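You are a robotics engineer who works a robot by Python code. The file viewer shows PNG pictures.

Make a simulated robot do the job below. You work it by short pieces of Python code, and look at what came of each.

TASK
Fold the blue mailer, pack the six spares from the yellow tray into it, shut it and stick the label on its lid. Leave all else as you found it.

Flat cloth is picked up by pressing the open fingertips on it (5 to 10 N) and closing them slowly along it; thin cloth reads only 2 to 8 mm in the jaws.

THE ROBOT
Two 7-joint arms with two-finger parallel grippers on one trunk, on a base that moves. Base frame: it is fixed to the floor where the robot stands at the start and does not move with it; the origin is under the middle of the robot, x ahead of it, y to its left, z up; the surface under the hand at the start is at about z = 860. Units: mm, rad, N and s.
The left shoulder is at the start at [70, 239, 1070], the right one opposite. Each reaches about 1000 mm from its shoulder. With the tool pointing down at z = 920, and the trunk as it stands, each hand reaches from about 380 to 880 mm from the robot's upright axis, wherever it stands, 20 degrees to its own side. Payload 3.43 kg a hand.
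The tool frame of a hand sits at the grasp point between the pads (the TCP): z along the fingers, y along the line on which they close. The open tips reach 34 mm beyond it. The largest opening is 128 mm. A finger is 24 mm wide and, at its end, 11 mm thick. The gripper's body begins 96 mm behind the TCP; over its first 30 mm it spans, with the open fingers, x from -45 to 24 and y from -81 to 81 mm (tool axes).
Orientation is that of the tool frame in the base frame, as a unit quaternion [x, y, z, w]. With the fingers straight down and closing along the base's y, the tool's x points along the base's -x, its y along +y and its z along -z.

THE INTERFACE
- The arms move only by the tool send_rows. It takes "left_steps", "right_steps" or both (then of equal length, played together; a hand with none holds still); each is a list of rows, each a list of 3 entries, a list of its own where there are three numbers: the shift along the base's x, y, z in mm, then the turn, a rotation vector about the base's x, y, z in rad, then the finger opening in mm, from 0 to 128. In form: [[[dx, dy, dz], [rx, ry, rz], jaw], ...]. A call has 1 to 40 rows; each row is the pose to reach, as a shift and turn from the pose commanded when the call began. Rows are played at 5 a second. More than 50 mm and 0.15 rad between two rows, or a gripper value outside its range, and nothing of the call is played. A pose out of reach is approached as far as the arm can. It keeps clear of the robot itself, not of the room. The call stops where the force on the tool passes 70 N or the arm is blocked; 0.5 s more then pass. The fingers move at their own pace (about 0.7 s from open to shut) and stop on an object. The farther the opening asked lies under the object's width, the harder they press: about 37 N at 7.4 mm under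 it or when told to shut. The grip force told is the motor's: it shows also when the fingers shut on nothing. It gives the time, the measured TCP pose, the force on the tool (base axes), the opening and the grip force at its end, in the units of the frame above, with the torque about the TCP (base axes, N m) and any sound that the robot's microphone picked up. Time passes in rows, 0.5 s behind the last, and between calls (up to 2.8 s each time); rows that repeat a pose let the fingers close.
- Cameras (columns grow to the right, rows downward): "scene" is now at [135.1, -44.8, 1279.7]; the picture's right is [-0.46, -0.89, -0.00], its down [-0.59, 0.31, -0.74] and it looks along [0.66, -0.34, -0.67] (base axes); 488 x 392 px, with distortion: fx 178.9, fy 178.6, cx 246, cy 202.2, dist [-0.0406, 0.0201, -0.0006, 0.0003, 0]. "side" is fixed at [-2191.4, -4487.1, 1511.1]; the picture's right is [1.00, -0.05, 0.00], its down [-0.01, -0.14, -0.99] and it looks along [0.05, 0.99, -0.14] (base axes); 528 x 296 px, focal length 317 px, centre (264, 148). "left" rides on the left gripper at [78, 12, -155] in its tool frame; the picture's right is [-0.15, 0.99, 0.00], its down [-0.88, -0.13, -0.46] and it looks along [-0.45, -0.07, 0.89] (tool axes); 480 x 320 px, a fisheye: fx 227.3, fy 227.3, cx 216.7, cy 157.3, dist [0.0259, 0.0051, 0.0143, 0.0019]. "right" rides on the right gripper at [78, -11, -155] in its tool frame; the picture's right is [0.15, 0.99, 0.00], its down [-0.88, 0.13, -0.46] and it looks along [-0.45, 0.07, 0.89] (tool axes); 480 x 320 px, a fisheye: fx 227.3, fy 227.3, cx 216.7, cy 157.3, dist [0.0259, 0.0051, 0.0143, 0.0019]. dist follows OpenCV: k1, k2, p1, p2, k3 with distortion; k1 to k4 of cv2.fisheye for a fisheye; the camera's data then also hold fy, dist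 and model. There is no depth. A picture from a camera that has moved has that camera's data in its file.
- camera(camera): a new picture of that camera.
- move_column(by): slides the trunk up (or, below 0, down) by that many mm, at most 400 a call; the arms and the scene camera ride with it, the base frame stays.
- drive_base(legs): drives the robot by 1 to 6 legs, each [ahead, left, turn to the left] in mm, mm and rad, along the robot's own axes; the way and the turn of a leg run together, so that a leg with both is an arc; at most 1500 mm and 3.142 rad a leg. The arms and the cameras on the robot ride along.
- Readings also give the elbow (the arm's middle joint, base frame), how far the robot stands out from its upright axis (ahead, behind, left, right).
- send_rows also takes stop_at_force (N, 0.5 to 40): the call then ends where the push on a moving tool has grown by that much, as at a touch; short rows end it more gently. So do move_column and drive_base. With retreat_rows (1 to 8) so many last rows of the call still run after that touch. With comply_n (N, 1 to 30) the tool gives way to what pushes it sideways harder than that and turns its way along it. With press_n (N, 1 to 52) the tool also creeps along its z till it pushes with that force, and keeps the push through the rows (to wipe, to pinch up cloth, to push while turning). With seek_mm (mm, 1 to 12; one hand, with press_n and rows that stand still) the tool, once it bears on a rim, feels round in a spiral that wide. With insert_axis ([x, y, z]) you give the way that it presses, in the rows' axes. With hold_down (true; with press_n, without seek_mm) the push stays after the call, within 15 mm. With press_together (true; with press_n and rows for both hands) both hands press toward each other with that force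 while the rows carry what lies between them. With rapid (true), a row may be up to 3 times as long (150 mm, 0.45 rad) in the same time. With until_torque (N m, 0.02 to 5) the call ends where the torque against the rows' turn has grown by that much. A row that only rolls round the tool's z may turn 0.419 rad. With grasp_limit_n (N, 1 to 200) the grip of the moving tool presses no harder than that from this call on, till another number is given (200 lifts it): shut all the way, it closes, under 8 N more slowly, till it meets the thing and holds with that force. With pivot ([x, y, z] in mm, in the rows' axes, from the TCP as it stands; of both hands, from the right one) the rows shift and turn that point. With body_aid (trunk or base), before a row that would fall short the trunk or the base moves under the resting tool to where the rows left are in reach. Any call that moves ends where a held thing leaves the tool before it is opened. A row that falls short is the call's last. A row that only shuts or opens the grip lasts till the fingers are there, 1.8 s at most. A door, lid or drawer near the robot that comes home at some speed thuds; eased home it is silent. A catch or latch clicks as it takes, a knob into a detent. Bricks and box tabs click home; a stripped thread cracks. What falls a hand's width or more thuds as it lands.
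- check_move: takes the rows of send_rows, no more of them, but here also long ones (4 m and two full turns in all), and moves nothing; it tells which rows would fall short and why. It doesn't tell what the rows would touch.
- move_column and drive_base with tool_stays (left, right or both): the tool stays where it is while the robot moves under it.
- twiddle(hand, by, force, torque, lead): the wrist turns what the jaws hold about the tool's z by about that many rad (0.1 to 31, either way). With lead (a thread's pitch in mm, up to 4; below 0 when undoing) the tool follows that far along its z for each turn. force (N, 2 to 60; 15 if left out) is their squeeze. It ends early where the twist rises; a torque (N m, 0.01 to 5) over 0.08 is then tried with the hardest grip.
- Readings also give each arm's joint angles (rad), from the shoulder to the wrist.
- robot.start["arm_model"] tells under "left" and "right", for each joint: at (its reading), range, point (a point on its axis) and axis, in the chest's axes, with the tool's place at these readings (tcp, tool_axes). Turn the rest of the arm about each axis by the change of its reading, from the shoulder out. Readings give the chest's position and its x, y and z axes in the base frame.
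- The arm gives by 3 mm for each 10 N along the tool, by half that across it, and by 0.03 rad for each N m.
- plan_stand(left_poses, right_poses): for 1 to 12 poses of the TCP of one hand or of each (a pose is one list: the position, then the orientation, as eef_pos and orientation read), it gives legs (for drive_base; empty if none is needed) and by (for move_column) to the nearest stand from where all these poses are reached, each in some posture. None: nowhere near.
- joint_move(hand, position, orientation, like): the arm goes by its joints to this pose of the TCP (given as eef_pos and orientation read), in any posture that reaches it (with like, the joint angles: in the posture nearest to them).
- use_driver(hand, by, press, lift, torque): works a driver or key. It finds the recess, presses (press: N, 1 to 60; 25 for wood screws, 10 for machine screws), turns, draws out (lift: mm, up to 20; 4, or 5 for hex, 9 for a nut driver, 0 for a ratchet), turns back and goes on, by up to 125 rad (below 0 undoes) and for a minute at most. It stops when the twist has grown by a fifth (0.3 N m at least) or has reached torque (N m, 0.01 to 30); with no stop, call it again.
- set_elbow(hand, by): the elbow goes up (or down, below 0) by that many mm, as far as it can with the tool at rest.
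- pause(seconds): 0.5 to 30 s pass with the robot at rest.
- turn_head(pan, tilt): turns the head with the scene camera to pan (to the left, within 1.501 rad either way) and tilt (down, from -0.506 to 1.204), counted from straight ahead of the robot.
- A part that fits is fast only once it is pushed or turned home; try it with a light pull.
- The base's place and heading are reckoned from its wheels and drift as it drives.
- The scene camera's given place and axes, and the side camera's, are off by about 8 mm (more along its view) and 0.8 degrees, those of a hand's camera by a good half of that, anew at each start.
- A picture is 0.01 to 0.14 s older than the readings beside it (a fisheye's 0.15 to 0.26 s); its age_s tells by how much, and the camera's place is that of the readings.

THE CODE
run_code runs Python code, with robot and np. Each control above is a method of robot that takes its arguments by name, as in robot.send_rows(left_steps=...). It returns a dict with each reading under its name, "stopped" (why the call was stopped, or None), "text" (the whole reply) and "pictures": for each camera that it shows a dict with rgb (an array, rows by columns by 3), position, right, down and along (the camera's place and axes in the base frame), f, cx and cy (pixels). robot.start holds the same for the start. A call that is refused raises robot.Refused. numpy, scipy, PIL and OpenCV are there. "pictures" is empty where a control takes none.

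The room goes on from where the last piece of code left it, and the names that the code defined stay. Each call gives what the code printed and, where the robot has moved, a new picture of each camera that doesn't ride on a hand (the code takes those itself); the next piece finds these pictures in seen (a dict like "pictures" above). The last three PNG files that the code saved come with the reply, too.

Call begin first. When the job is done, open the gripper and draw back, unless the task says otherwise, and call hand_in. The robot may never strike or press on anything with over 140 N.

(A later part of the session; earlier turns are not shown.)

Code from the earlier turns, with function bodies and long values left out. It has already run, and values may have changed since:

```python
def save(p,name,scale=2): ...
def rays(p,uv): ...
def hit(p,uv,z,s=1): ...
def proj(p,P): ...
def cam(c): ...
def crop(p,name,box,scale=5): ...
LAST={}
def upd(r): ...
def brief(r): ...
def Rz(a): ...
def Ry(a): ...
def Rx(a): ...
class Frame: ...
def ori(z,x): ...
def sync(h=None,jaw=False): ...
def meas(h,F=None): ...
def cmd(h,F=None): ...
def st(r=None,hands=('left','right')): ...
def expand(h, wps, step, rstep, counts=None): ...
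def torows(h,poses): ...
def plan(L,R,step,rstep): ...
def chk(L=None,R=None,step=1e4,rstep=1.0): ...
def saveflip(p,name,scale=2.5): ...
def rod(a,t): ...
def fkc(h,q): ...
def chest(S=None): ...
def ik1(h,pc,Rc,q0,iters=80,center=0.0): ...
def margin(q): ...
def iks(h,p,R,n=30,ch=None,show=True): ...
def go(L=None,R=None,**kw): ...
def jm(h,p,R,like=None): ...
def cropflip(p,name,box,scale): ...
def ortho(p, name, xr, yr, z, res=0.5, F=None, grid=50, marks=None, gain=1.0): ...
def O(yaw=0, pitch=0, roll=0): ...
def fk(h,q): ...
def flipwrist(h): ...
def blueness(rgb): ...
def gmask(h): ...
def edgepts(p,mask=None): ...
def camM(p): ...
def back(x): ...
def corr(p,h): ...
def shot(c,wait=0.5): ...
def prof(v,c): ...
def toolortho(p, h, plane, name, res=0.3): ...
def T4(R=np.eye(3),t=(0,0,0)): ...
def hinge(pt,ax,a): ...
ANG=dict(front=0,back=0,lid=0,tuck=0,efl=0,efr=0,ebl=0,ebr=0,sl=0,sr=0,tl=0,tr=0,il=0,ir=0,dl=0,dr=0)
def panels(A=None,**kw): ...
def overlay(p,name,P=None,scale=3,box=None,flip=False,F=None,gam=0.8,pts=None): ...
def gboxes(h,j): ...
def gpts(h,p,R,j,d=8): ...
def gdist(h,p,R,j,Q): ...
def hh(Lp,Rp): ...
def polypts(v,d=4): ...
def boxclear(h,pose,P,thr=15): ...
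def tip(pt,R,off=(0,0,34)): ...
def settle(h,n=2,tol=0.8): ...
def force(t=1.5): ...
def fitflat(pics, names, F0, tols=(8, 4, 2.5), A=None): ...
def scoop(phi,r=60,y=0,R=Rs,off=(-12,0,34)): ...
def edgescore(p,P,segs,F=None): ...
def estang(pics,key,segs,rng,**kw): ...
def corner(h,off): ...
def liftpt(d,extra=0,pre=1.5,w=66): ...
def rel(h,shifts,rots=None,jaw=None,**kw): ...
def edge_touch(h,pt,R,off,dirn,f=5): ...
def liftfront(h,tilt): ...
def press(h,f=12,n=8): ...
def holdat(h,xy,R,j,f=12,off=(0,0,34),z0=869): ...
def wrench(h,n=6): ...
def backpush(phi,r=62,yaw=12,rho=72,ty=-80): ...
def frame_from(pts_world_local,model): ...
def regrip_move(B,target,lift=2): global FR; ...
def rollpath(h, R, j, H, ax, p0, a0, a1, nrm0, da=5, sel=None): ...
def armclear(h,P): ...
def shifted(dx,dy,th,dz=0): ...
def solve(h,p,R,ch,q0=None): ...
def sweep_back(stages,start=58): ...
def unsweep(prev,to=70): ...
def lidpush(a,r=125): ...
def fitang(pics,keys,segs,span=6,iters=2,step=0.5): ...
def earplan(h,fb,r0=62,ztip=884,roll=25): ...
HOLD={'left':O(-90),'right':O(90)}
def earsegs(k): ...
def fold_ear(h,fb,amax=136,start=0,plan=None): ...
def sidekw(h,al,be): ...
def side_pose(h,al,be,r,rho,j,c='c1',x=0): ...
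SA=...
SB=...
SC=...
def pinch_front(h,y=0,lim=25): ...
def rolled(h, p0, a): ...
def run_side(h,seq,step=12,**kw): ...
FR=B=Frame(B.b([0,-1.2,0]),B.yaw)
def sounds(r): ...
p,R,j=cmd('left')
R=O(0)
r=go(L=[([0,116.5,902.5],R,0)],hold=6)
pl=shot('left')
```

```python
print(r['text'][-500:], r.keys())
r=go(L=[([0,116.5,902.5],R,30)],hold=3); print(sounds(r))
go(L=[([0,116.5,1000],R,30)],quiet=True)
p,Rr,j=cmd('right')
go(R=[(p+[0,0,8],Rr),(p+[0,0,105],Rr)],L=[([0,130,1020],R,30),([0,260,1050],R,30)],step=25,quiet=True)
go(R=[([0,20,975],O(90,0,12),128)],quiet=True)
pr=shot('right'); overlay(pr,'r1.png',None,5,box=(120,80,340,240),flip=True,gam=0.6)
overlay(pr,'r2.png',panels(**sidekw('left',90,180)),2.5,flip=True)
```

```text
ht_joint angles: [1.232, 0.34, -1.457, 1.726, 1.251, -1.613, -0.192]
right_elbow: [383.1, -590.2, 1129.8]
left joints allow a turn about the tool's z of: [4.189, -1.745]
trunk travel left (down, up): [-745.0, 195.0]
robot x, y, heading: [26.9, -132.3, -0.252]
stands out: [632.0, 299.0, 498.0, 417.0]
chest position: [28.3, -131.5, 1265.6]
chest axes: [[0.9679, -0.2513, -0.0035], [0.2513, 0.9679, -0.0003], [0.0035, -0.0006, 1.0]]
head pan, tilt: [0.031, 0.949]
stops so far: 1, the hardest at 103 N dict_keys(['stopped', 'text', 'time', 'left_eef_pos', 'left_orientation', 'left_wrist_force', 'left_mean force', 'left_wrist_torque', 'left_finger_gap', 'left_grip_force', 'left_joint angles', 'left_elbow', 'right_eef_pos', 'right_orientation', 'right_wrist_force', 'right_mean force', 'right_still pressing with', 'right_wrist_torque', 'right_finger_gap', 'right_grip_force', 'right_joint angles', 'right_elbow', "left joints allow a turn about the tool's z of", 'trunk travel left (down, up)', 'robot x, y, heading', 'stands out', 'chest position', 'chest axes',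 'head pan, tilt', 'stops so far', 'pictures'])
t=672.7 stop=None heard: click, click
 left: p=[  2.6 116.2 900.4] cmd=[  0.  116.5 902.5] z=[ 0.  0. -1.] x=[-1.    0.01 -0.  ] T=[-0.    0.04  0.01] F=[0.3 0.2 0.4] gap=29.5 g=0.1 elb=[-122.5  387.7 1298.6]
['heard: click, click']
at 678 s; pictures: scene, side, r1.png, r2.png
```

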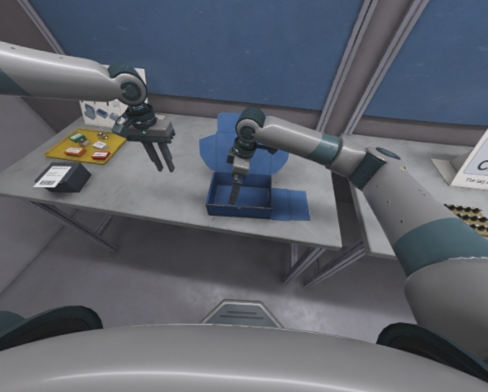

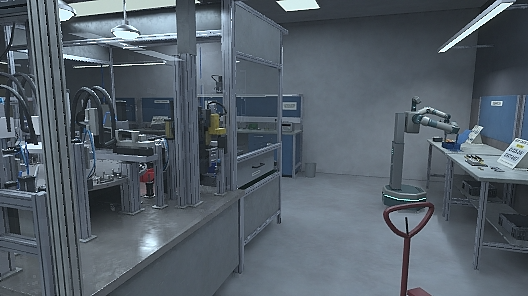

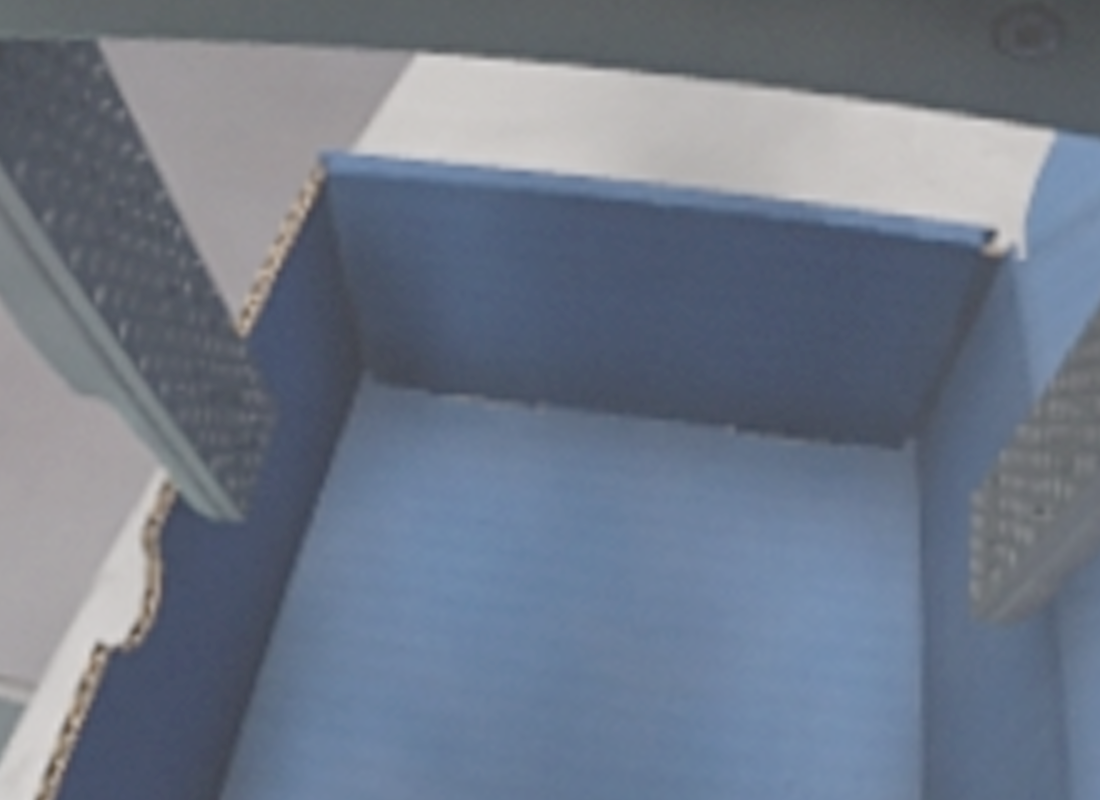

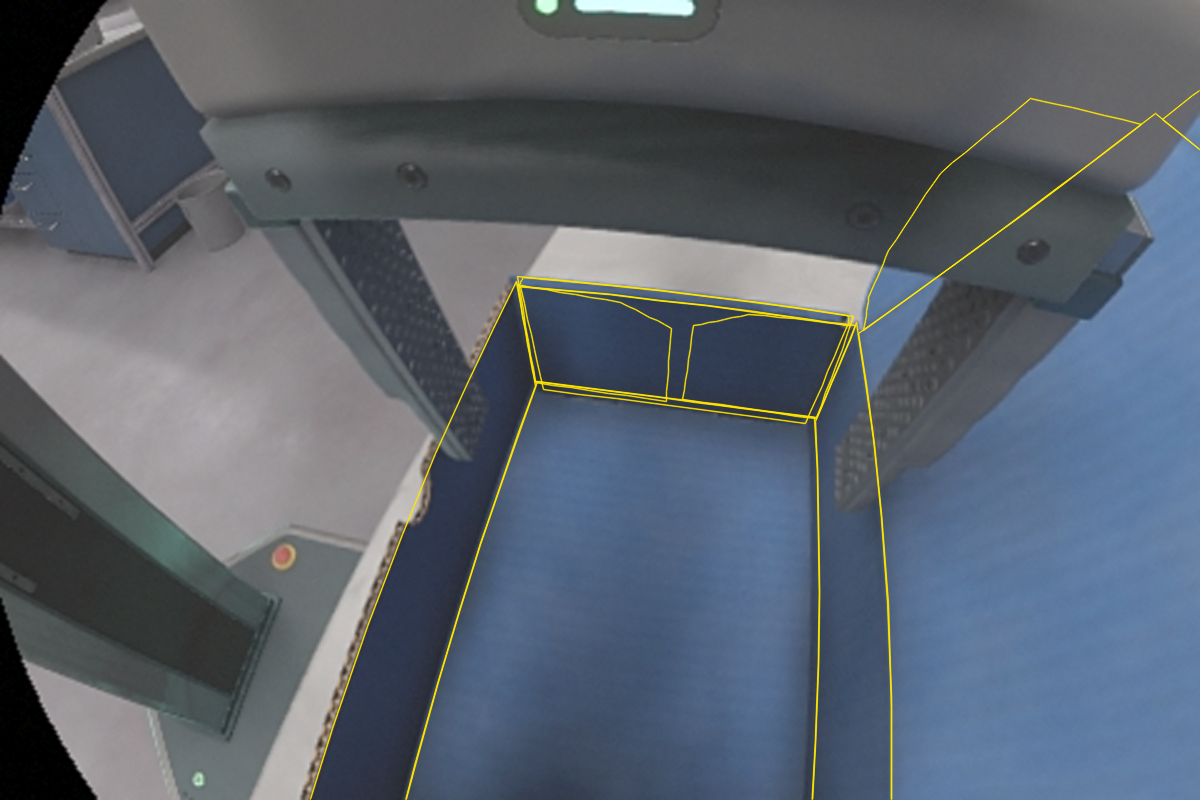

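```python
ANG.update(sidekw('left',90,180)); ANG.update(ebl=90,efl=90)
go(R=[([0,-20,1010],O(90,0,5)),([0,-170,1000],O(90,0,0),128)],quiet=True)
pr=shot('right'); 
FR=B=fitflat([pr],['ir'],B)
for k in ('ebr','efr'): estang([pr],k,earsegs(k),np.arange(70,115,1.))
overlay(pr,'r2.png',panels(),2.5,flip=True)
w0=side_pose('right',*SA[0])
go(R=[([0,-200,1020],O(70,0),0),([0,-300,1010],O(0,0,20),0)],L=[([-40,150,1030],O(-45)),([-80,20,1010],HOLD['left'],40)],step=25,quiet=True)
go(R=[(w0[0]+[0,-55,25],w0[1],0)]); print(fk('right',LAST['right_joint angles'])[2][3:])
p0=pinch_front('left',20)
go(L=[rolled('left',p0,a) for a in (3,6,9)],step=6)
pr=shot('right'); overlay(pr,'r1.png',panels(),2.5,flip=True)
```

```text
shift [-1.59 -2.07  0.07] 251 0.48342808364960255
ebr [(92.0, 30.7), (112.0, 6.5)]
efr [(93.0, 32.4), (72.0, 4.1)]
t=687.3 stop=None
 right: p=[  -0.3 -338.3  911.9] cmd=[  -0.  -338.5  918. ] z=[ 0.    0.83 -0.56] x=[-1.  0. -0.] T=[ 0.05 -0.01  0.01] F=[-0.8 -0.1  0.3] gap=0.4 g=0.0 elb=[-321.2 -635.1 1110.7]
[[-317.5 -635.9 1109.2]
 [-209.3 -622.2 1081.5]
 [  -1.6 -532.  1047.6]
 [  -1.4 -486.7 1016.4]]
t=692.2 stop=None
 left: p=[-80.6  20.5 907.3] cmd=[-80.  20. 906.] z=[ 0. -0. -1.] x=[ 0.  1. -0.] T=[-0.   -0.02  0.03] F=[ 0.  -0.4  1. ] gap=2.7 g=22.1 elb=[ -93.4  331.3 1285.4]
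t=693.4 stop=None
 left: p=[-79.9  28.6 921.8] cmd=[-80.   28.4 921.2] z=[ 0.   -0.16 -0.99] x=[ 0.    0.99 -0.16] T=[ 0.07  0.08 -0.03] F=[-0.5  1.  -0.9] gap=2.7 g=22.2 elb=[-113.2  378.4 1288. ]
at 694 s; pictures: scene, side, r2.png, r1.png
```

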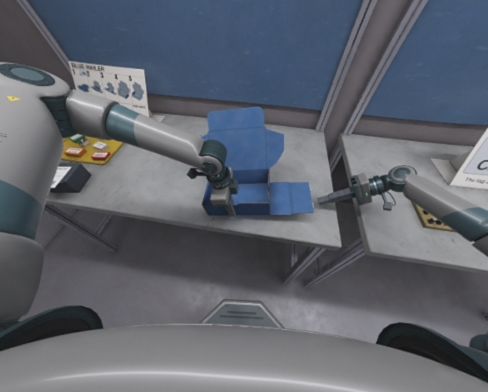

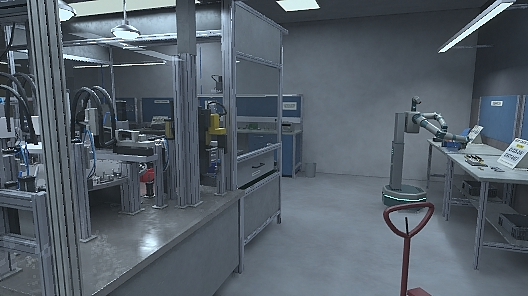

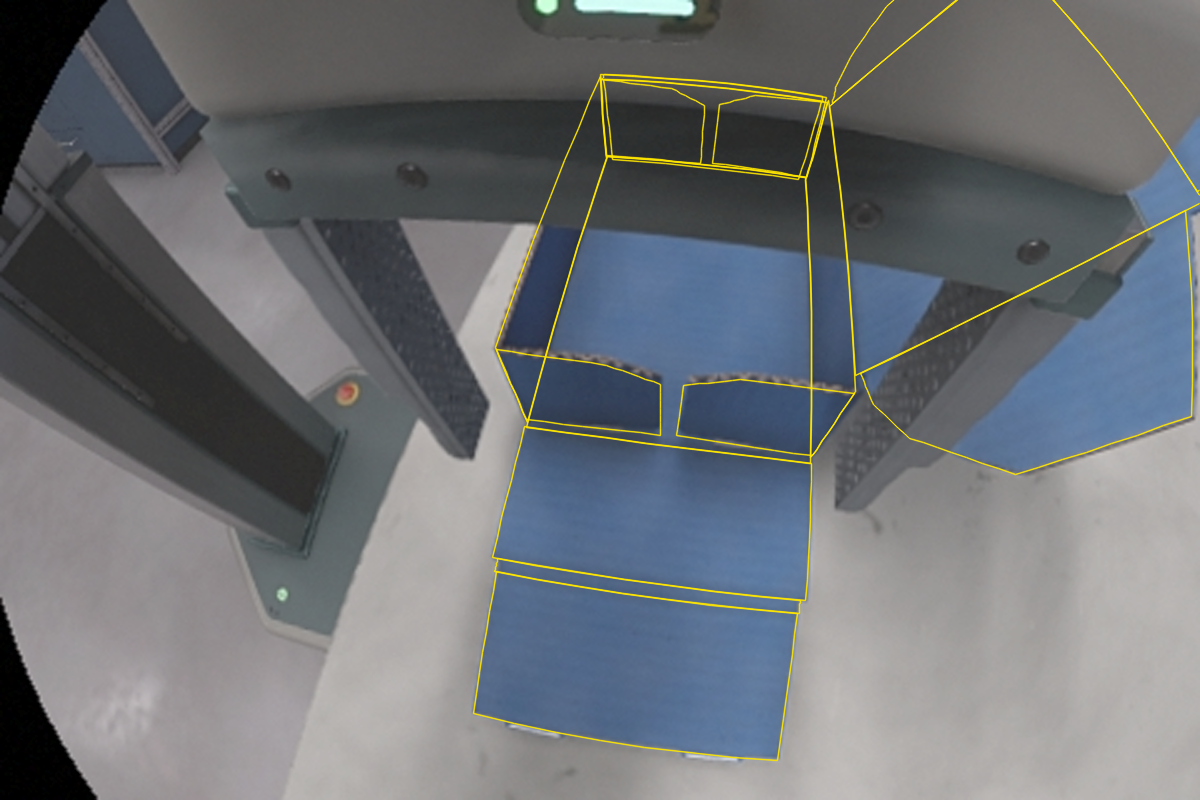

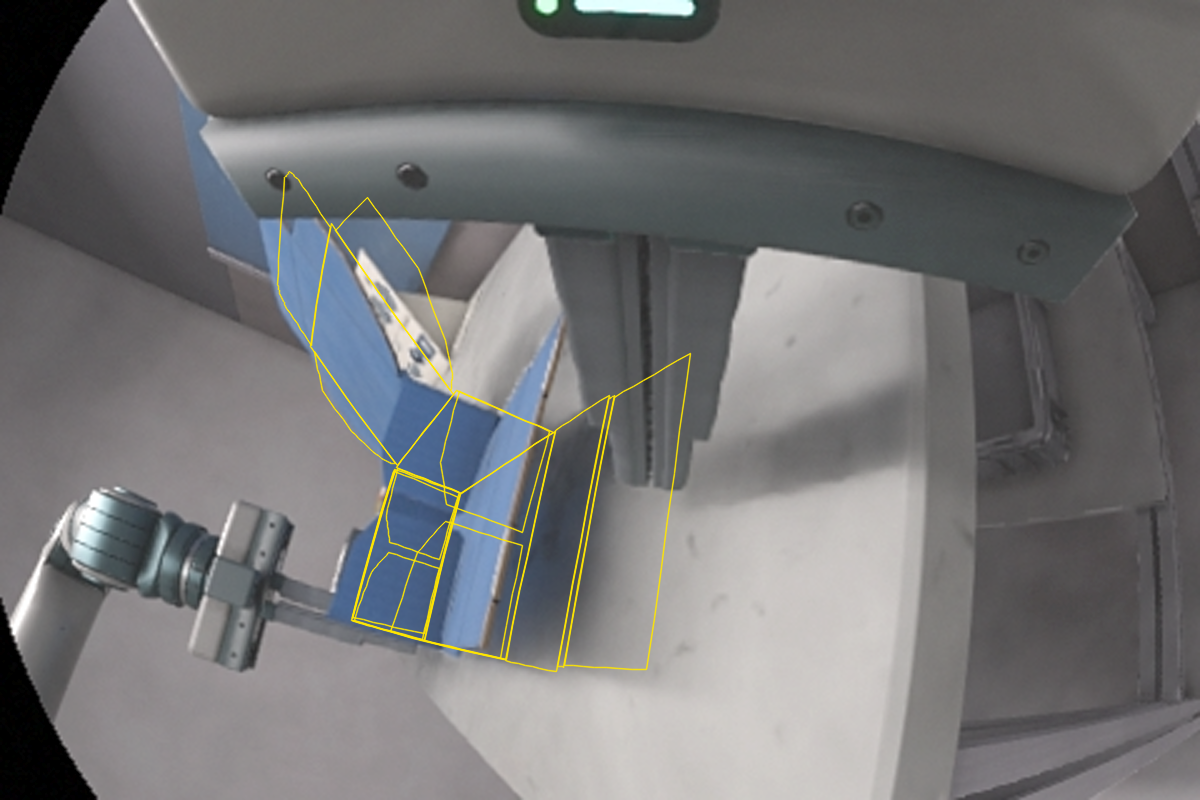

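```python
st(hands=['right'])
go(R=[(w0[0]+[0,-45,8],w0[1])],step=8,hold=2)
e=meas('right')[0][2]-cmd('right')[0][2]
go(R=[(w0[0]+[0,0,1.5-min(e,0)],w0[1])],step=10,hold=1)
go(L=[rolled('left',p0,a) for a in (6,3,0)],step=6)
go(L=[(None,None,40)],hold=3,quiet=True)
go(L=[([-80,20,990],HOLD['left'],40)],quiet=True)
go(L=[([-3,60,990],HOLD['left'],84)],quiet=True)
holdat('left',(-3,60),HOLD['left'],84,f=14,z0=872)
run_side('right',SA[1:5]); run_side('right',SA[5:8]); run_side('right',SA[8:])
pr=shot('right'); ps=shot('scene',0)
overlay(pr,'r1.png',panels(**sidekw('right',90,26)),2.5,flip=True); overlay(ps,'r2.png',panels(**sidekw('right',90,26)),6,box=(140,100,340,240))
```

```text
t=693.9 stop=None
 right: p=[  -0.3 -338.2  911.8] cmd=[  -0.  -338.5  918. ] z=[-0.    0.82 -0.57] x=[-1. -0.  0.] T=[-0.   -0.03 -0.02] F=[-0.2  0.6  0.2] gap=0.4 g=0.0 elb=[-318.9 -634.8 1112.7]
t=694.9 stop=None
 right: p=[   1.2 -327.4  894.1] cmd=[   0.  -328.5  901. ] z=[-0.    0.82 -0.57] x=[-1. -0.  0.] T=[-0.04 -0.    0.02] F=[-0.2 -0.5  0.6] gap=0.4 g=0.1 elb=[-313.2 -630.7 1102.9]
t=696.5 stop=None
 right: p=[   0.2 -282.4  896. ] cmd=[   0.  -283.5  901.3] z=[-0.    0.82 -0.57] x=[-1.  0.  0.] T=[-0.01  0.01 -0.01] F=[ 0.   0.3 -1. ] gap=0.4 g=0.1 elb=[-303.9 -622.8 1095. ]
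t=698.1 stop=None
 left: p=[-78.2  20.7 906.3] cmd=[-80.  20. 906.] z=[ 0.   -0.01 -1.  ] x=[ 0.    1.   -0.01] T=[ 0.06 -0.05  0.01] F=[-0.8  0.9  1.6] gap=2.7 g=22.3 elb=[ -94.8  327.  1289.1]
t=707.6 stop=None
 left: p=[ -1.4  61.1 897.9] cmd=[ -1.4  61.1 897.9] z=[ 0.  0. -1.] x=[0. 1. 0.] T=[ 0.07  0.08 -0.01] F=[-1.5  1.5 13.8] gap=84.4 g=0.1 elb=[-105.   352.6 1279.2]
(40, 24) None {'left': array([-1.3,  2. , 13.7]), 'right': array([-0.7, -1.2, -0. ])} [-0.1  0.4 -6.9] 0.3 []
(70, 25) None {'left': array([-1.3,  1.9, 13.3]), 'right': array([-0.8, -1. ,  0.9])} [ 0.8  0.8 -5.5] 0.4 []
(90, 26) None {'left': array([-1.1,  1.6, 13.3]), 'right': array([-0.6, -2.5, -0.7])} [-0.2  1.2 -7.2] 0.0 []
at 716 s; pictures: scene, side, r1.png, r2.png
```

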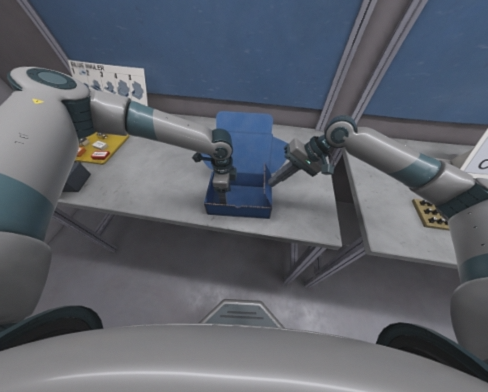

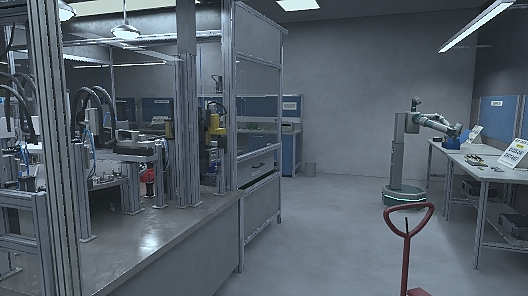

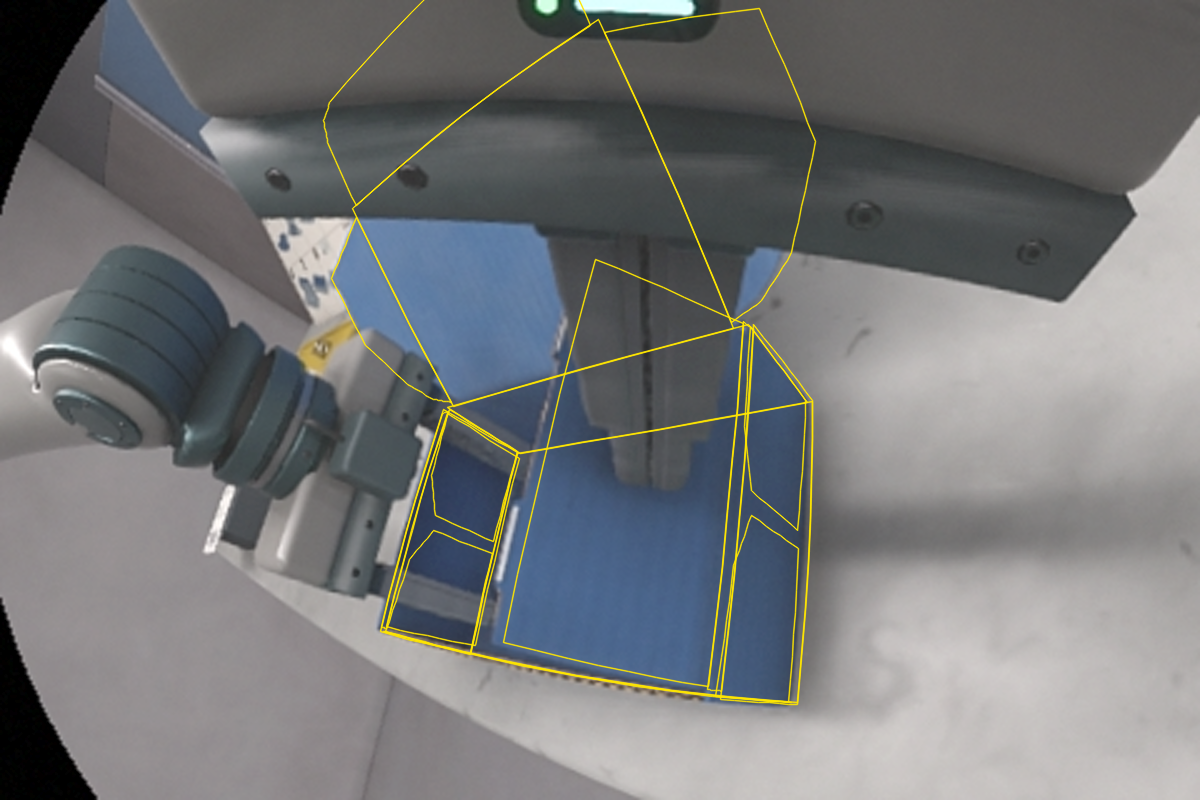

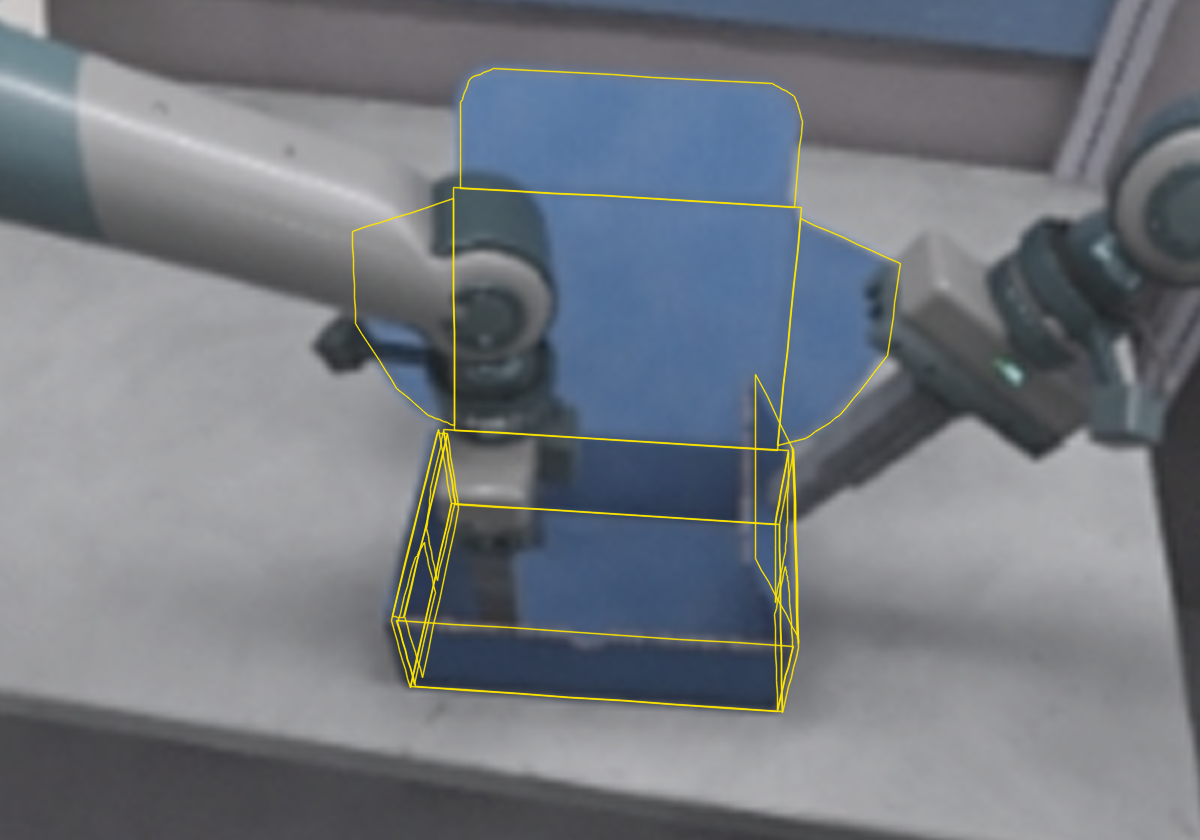

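```python
sync('right')
run_side('right',SA[-1:],step=5)
run_side('right',SB[:4],step=8); run_side('right',SB[4:]+SC[:2],step=8)
pr=shot('right'); overlay(pr,'r1.png',panels(**sidekw('right',90,98)),2.5,flip=True)
```

```text
(90, 26) None {'left': array([-1.3,  1.4, 13.4]), 'right': array([-0.9, -1.9, -0.8])} [-0.5 -0.3  1.2] 0.0 []
(90, 58) None {'left': array([-0.8,  0.8, 13.8]), 'right': array([0.5, 0.3, 3.4])} [0.1 1.2 2.7] 40.8 []
(90, 98) None {'left': array([-1.1,  0.3, 13. ]), 'right': array([-1. ,  0.6,  1.8])} [1.7 0.2 4.6] 60.4 []
at 722 s; pictures: scene, side, r1.png
```

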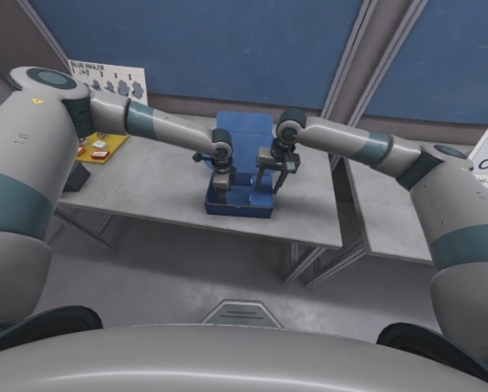

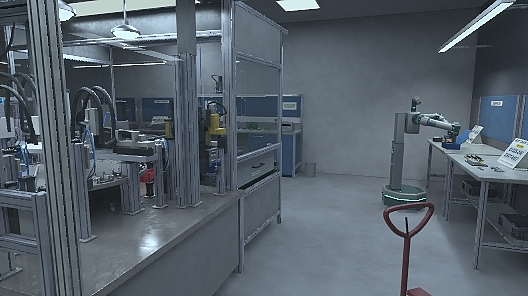

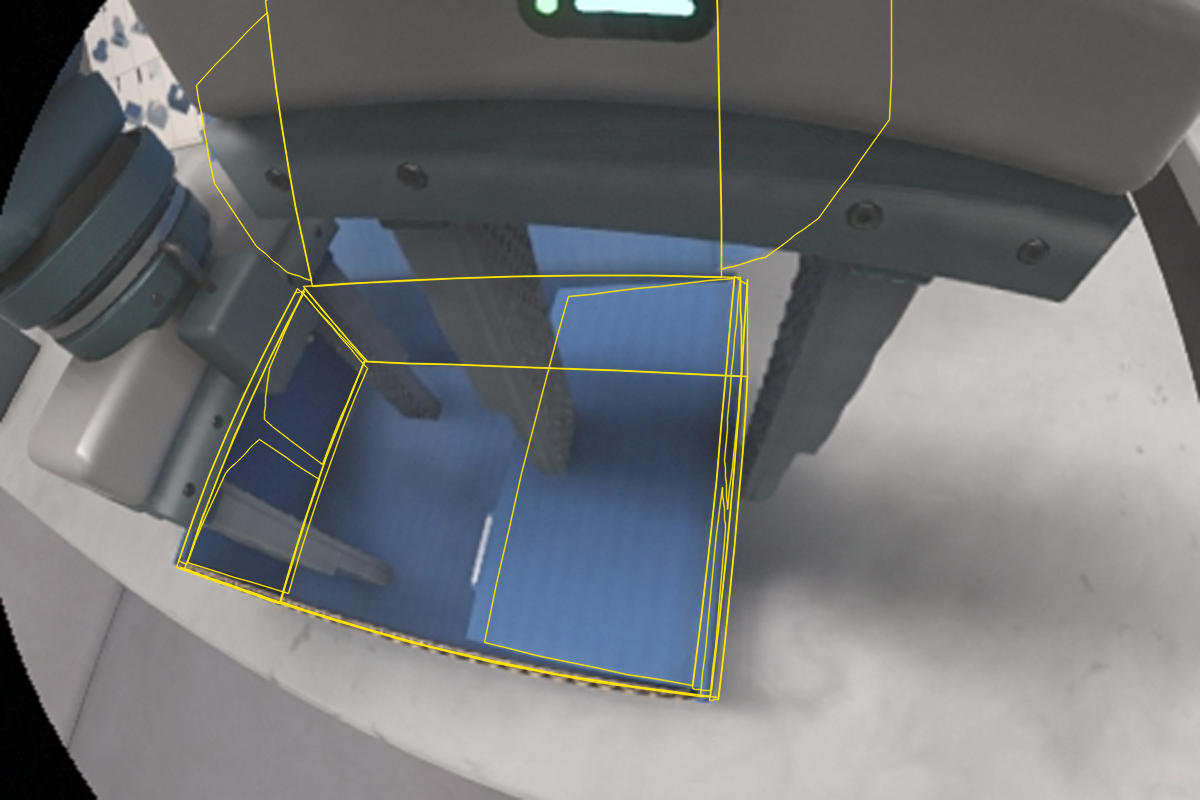

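```python
run_side('right',SC[2:5],step=6,grasp_limit_n=200); run_side('right',SC[5:8],step=6); r=run_side('right',SC[8:],step=6)
p,R,j=cmd('right')
r=go(R=[(p+[0,-2,1],R,13)],hold=3); print(sounds(r))
r=go(R=[(p+[0,-3.5,1],R,0)],hold=4); print(sounds(r)); print(force(0.6))
pr=shot('right'); overlay(pr,'r1.png',None,2.5,flip=True)
```

```text
(90, 130) None {'left': array([-0.6,  0.3, 13.6]), 'right': array([0.5, 0.1, 1.9])} [1.2 0.4 2.5] 49.3 []
(90, 156) None {'left': array([-0.4, -0.4, 13. ]), 'right': array([-0.6,  1.8,  2.1])} [ 0.1 -0.2  1.6] 31.0 []
(90, 170) None {'left': array([ 0. , -1.8, 14.9]), 'right': array([ 0.1,  9.3, 11. ])} [-0.   5.5  5.7] 22.0 []
t=728.4 stop=None
 right: p=[   1.9 -109.1  926.9] cmd=[  -0.  -115.   921.7] z=[ 0.    0.03 -1.  ] x=[-1.  0. -0.] T=[ 0.73  0.16 -0.07] F=[-0.1  9.7  9.3] gap=19.5 g=36.3 elb=[-105.8 -439.4 1163.6]
[]
t=729.5 stop=None
 right: p=[   1.8 -109.5  926.9] cmd=[   0.  -116.5  921.7] z=[ 0.    0.03 -1.  ] x=[-1. -0. -0.] T=[ 0.76  0.14 -0.12] F=[-0.6 11.1  8.5] gap=19.0 g=35.7 elb=[-102.9 -440.3 1163. ]
[]
{'left': array([-0.8, -2.5, 15. ]), 'right': array([-0.5, 11.6,  8.1])}
at 731 s; pictures: scene, side, r1.png
```

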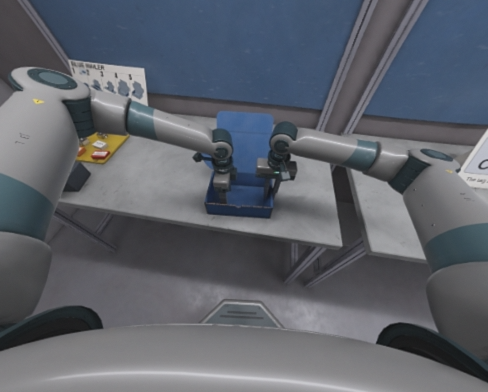

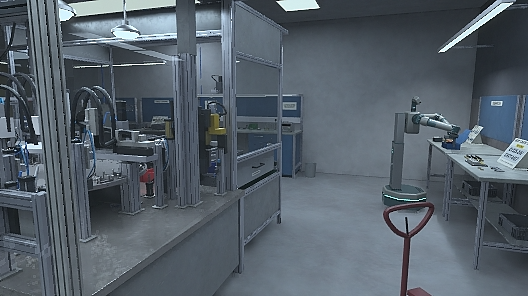

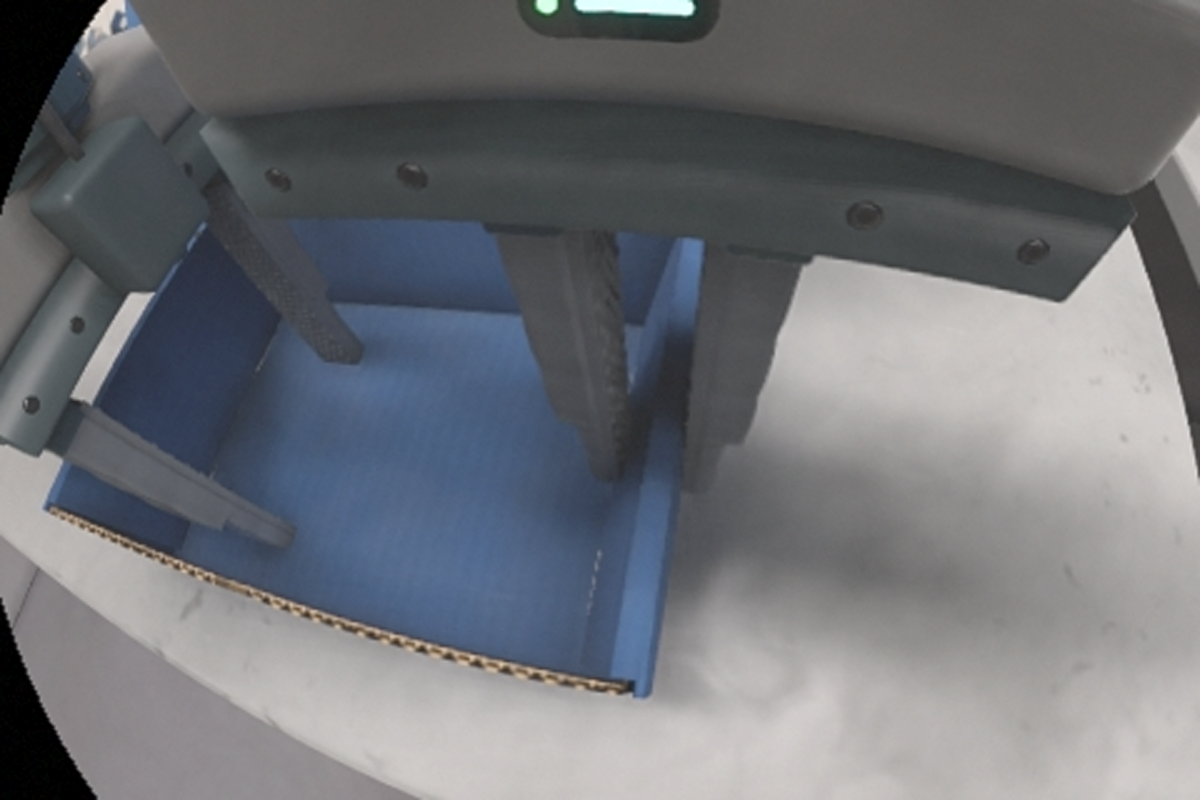

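```python
p,R,j=cmd('right')
r=go(R=[(p+[0,1,5],R,0)],hold=6); print(sounds(r))
print(force(1),LAST['right_finger_gap'])
g=LAST['right_finger_gap']
r=go(R=[([0,-110,926],O(0),30)],hold=3); print(sounds(r)); sync('right')
pr=shot('right'); overlay(pr,'r1.png',None,2.5,flip=True)
```

```text
t=732.6 stop=None
 right: p=[   1.4 -114.2  930. ] cmd=[   0.  -115.5  926.7] z=[-0.    0.01 -1.  ] x=[-1.    0.01  0.  ] T=[0.13 0.03 0.03] F=[-1.2 -2.7  3.7] gap=9.2 g=37.1 elb=[-107.  -438.3 1166.9]
[]
{'left': array([ 0. , -1.1, 14.4]), 'right': array([-1.9, -2.1,  4.3])} 9.1
t=735.0 stop=None
 right: p=[   0.1 -110.4  927.4] cmd=[  -0. -110.  926.] z=[-0.  0. -1.] x=[-1.    0.01  0.  ] T=[ 0.03 -0.    0.05] F=[-0.5 -0.4  0.8] gap=29.9 g=0.1 elb=[-105.5 -434.8 1162.2]
[]
at 736 s; pictures: scene, side, r1.png
```

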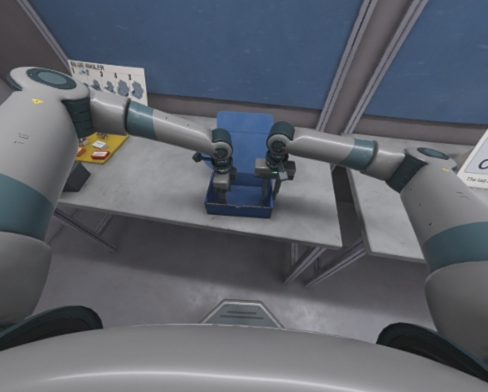

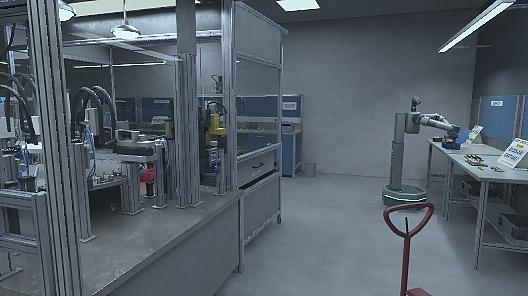

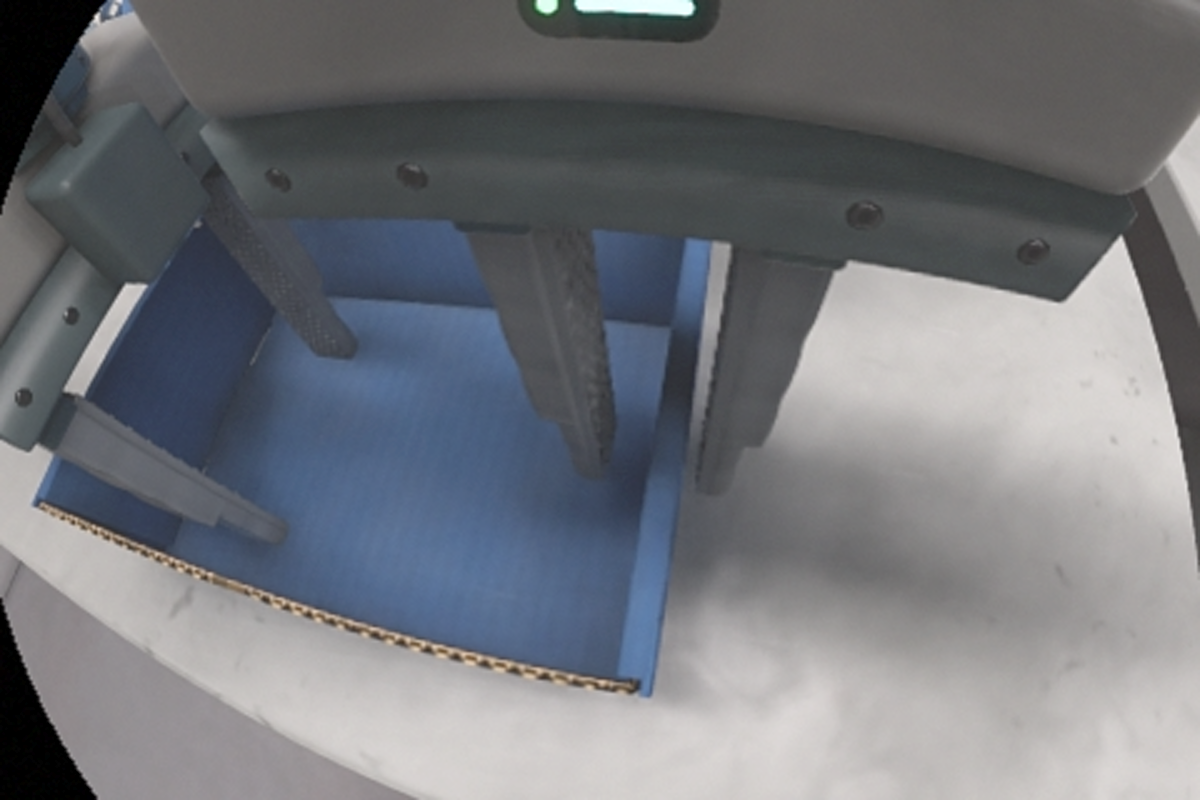

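```python
R=O(0)
r=go(R=[([0,-115,901],R,30)],step=5,stop_at_force=6); print(sounds(r))
r=go(R=[([0,-115.5,901],R,16)],hold=1); print(sounds(r))
r=go(R=[([0,-116,901],R,0)],hold=6); print(sounds(r)); print(force(1),LAST['right_finger_gap'],sounds(LAST))
r=go(R=[(None,None,30)],hold=4); print(sounds(r))
r=go(R=[([0,-116,1000],R,30)]); print(sounds(r))
```

```text
t=737.2 stop=None
 right: p=[  -1.6 -112.9  901.7] cmd=[   0. -115.  901.] z=[ 0. -0. -1.] x=[-1. -0. -0.] T=[ 0.01 -0.01 -0.03] F=[-0.5 -0.8  0.2] gap=29.9 g=0.1 elb=[-112.9 -433.8 1152.5]
[]
t=737.9 stop=None
 right: p=[  -0.6 -114.4  902.4] cmd=[  -0.  -115.5  901. ] z=[ 0. -0. -1.] x=[-1. -0. -0.] T=[ 0.01  0.01 -0.02] F=[-0.4  0.3  0.5] gap=16.1 g=0.0 elb=[-109.4 -434.3 1152.1]
[]
t=739.7 stop=None
 right: p=[  -0.5 -114.5  902.5] cmd=[  -0. -116.  901.] z=[ 0. -0. -1.] x=[-1. -0. -0.] T=[-0.01 -0.12 -0.13] F=[1.3 0.6 2.6] gap=8.5 g=37.4 elb=[-111.3 -433.4 1152.5]
[]
{'left': array([-1.2, -0.9, 13.5]), 'right': array([2.2, 1.2, 2.1])} 8.4 []
t=742.1 stop=None
 right: p=[  -0.9 -114.9  901.9] cmd=[  -0. -116.  901.] z=[ 0.  0. -1.] x=[-1. -0.  0.] T=[-0.   -0.02 -0.02] F=[0.5 1.  0.2] gap=30.4 g=0.0 elb=[-111.3 -433.4 1152.5]
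[]
t=743.2 stop=None
 right: p=[   0.  -115.3 1001. ] cmd=[  -0. -116. 1000.] z=[ 0. -0. -1.] x=[-1.  0. -0.] T=[ 0.02 -0.03 -0.02] F=[-0.8 -0.1  0.5] gap=30.4 g=0.1 elb=[ -97.4 -440.  1205.8]
[]
at 743 s; pictures: scene, side
```

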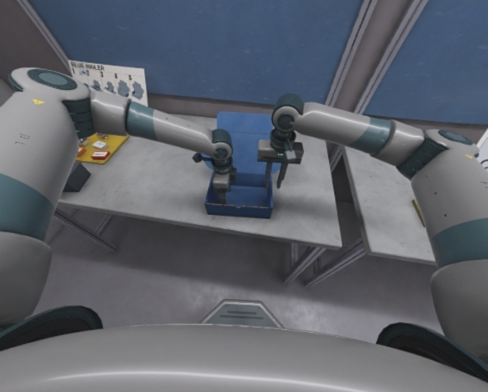

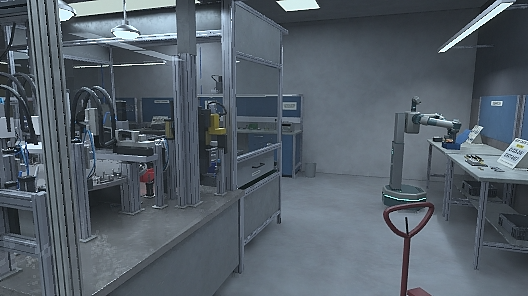

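```python
def upd(r):
    for k,v in r.items():
        if k!='pictures': LAST[k]=v
    s=[l for l in r.get('text','').split('\n') if l.startswith('heard')]
    if s: print('>>>',r.get('time'),s)
    return r
ANG.update(sidekw('right',90,180)); ANG.update(ebr=90,efr=90)
p,Rr,j=cmd('left')
go(L=[(p+[0,0,10],Rr),(p+[0,0,125],Rr)],step=25,quiet=True); sync('left')
go(L=[([-20,300,1050],Rr)],R=[([0,-60,1020],O(-45),128),([-8,-30,975],O(-90,0,-15),128)],quiet=True)
pr=shot('right'); overlay(pr,'r1.png',None,5,box=(120,80,340,240),flip=True,gam=0.6)
go(R=[([-8,-30,1010],O(-90,0,-15),128),([0,-30,1030],O(0)),([-8,20,1010],O(90,0,15)),([-8,30,975],O(90,0,15))],quiet=True)
pr2=shot('right'); overlay(pr2,'r2.png',None,5,box=(120,80,340,240),flip=True,gam=0.6)
```

```text
t=750.7 stop=None right hand out of reach, approached as far as the arm can: row 1 (row 1: joint 6, 7 at its end (1 is at the shoulder); short by 24.0 mm and 0.0 rad)
 right: p=[ -6.  -28.8 989.4] cmd=[ -6.  -28.8 989.4] z=[-0.   -0.26 -0.97] x=[-0.    0.97 -0.26] T=[-0.03  0.02  0.  ] F=[-0.4 -0.3 -0.2] gap=127.5 g=0.1 elb=[ -73.9 -300.4 1163.7]
at 751 s; pictures: scene, side, r1.png, r2.png
```

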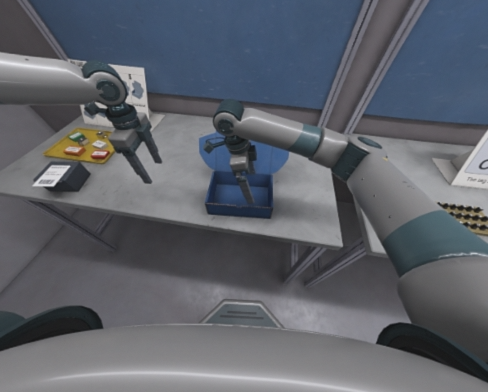

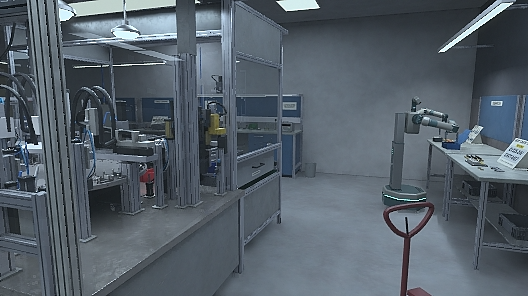

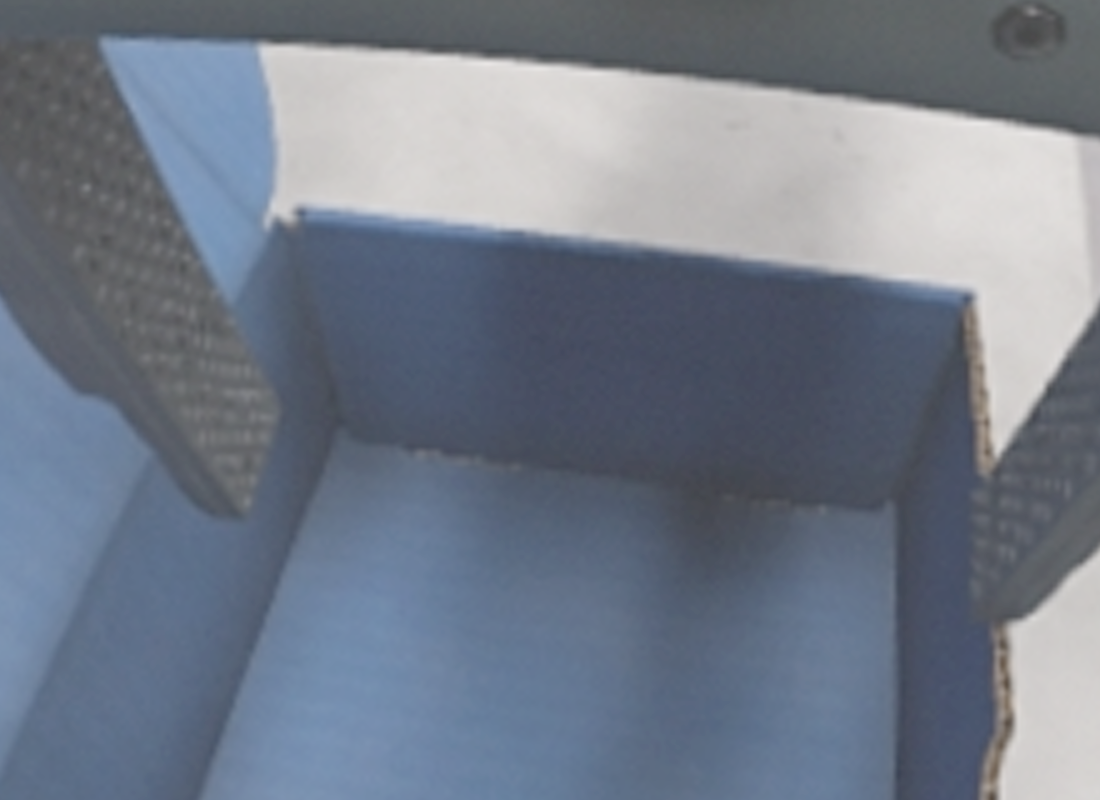

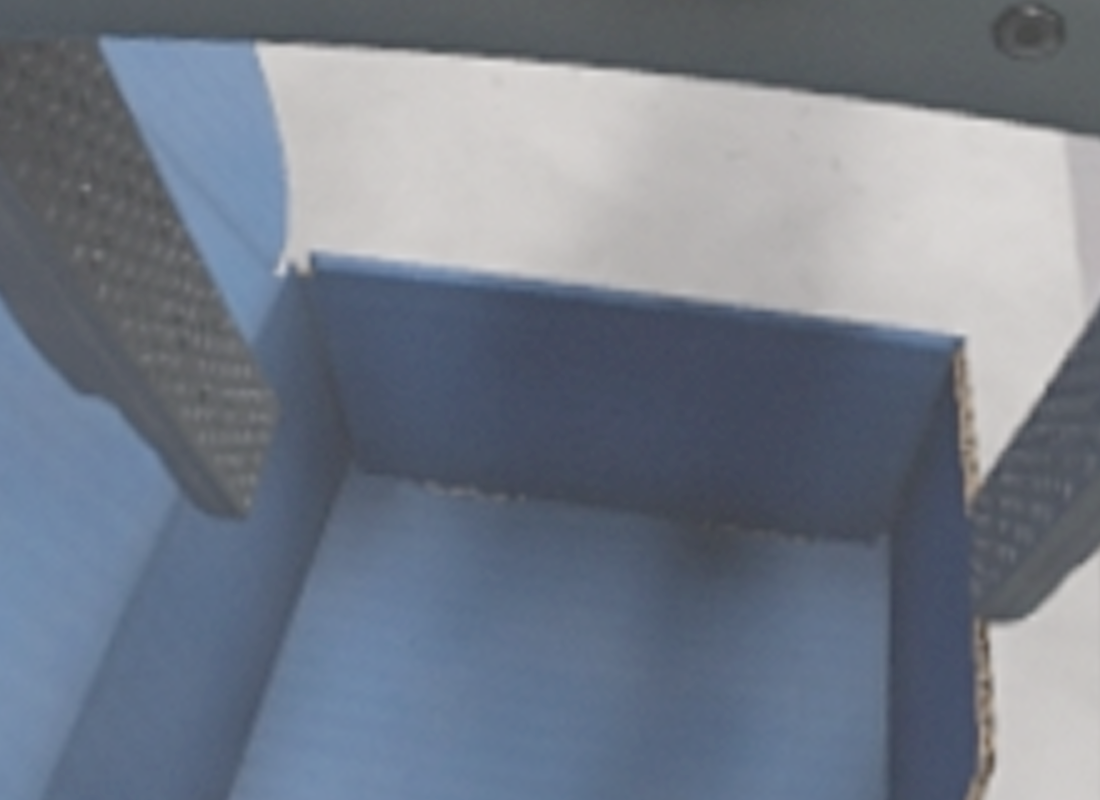

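```python
go(R=[([-8,-30,1000],O(-70,0,-5),128),([0,-30,1030],O(0)),([-8,20,1010],O(90,0,15)),([-8,30,975],O(90,0,15))],quiet=True)
pr2=shot('right'); overlay(pr2,'r2.png',None,5,box=(120,80,340,240),flip=True,gam=0.6)
go(R=[([-8,20,1000],O(90,0,0),128)],quiet=True); go(R=[(None,None,0)],hold=3,quiet=True)
for y in (116,-116):
    go(R=[([0,y,1000],O(90)),([0,y,980],O(90))],quiet=True)
    go(R=[([0,y,965],O(90))],step=0.8,stop_at_force=2,quiet=True); z1=meas('right')[0][2]-34
    r=rel('right',[[0,0,0]]*8,press_n=12); f=force(1); z2=meas('right')[0][2]-34
    print(y,z1,z2,f['right'])
    rel('right',[[0,0,10],[0,0,30]])
```

```text
t=765.9 stop=None
 right: p=[ -0.1 113.9 972.2] cmd=[ -0.1 113.9 972.2] z=[ 0.  0. -1.] x=[ 0. -1.  0.] T=[-0.03  0.06  0.  ] F=[-1.5 -1.9 11.6] gap=0.0 g=28.8 elb=[ -68.7 -221.3 1215.1]
116 938.3999999999999 938.1999999999999 [-1.4 -1.5 12. ]
t=767.9 stop=None
 right: p=[ -0.8 113.9 997.5] cmd=[ -0.8 113.9 997.5] z=[ 0.  0. -1.] x=[ 0. -1.  0.] T=[-0.02  0.03 -0.04] F=[0.7 0.3 0.2] gap=0.0 g=28.7 elb=[ -67.1 -223.4 1228. ]
t=774.1 stop=None
 right: p=[   0.1 -116.1  973.5] cmd=[   0.1 -116.1  973.5] z=[-0.  0. -1.] x=[ 0. -1. -0.] T=[-0.01  0.06 -0.02] F=[-1.4 -0.7 12.6] gap=0.0 g=29.2 elb=[ -97.6 -439.4 1213.3]
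-116 939.9999999999999 939.4999999999999 [-1.5 -1.  12.9]
t=776.1 stop=None
 right: p=[   0.7 -115.9  999. ] cmd=[   0.7 -115.9  999. ] z=[ 0. -0. -1.] x=[ 0. -1.  0.] T=[-0.02  0.05  0.01] F=[-0.1 -0.4 -0.1] gap=0.0 g=28.7 elb=[ -98.2 -442.7 1224.1]
at 776 s; pictures: scene, side, r2.png
```

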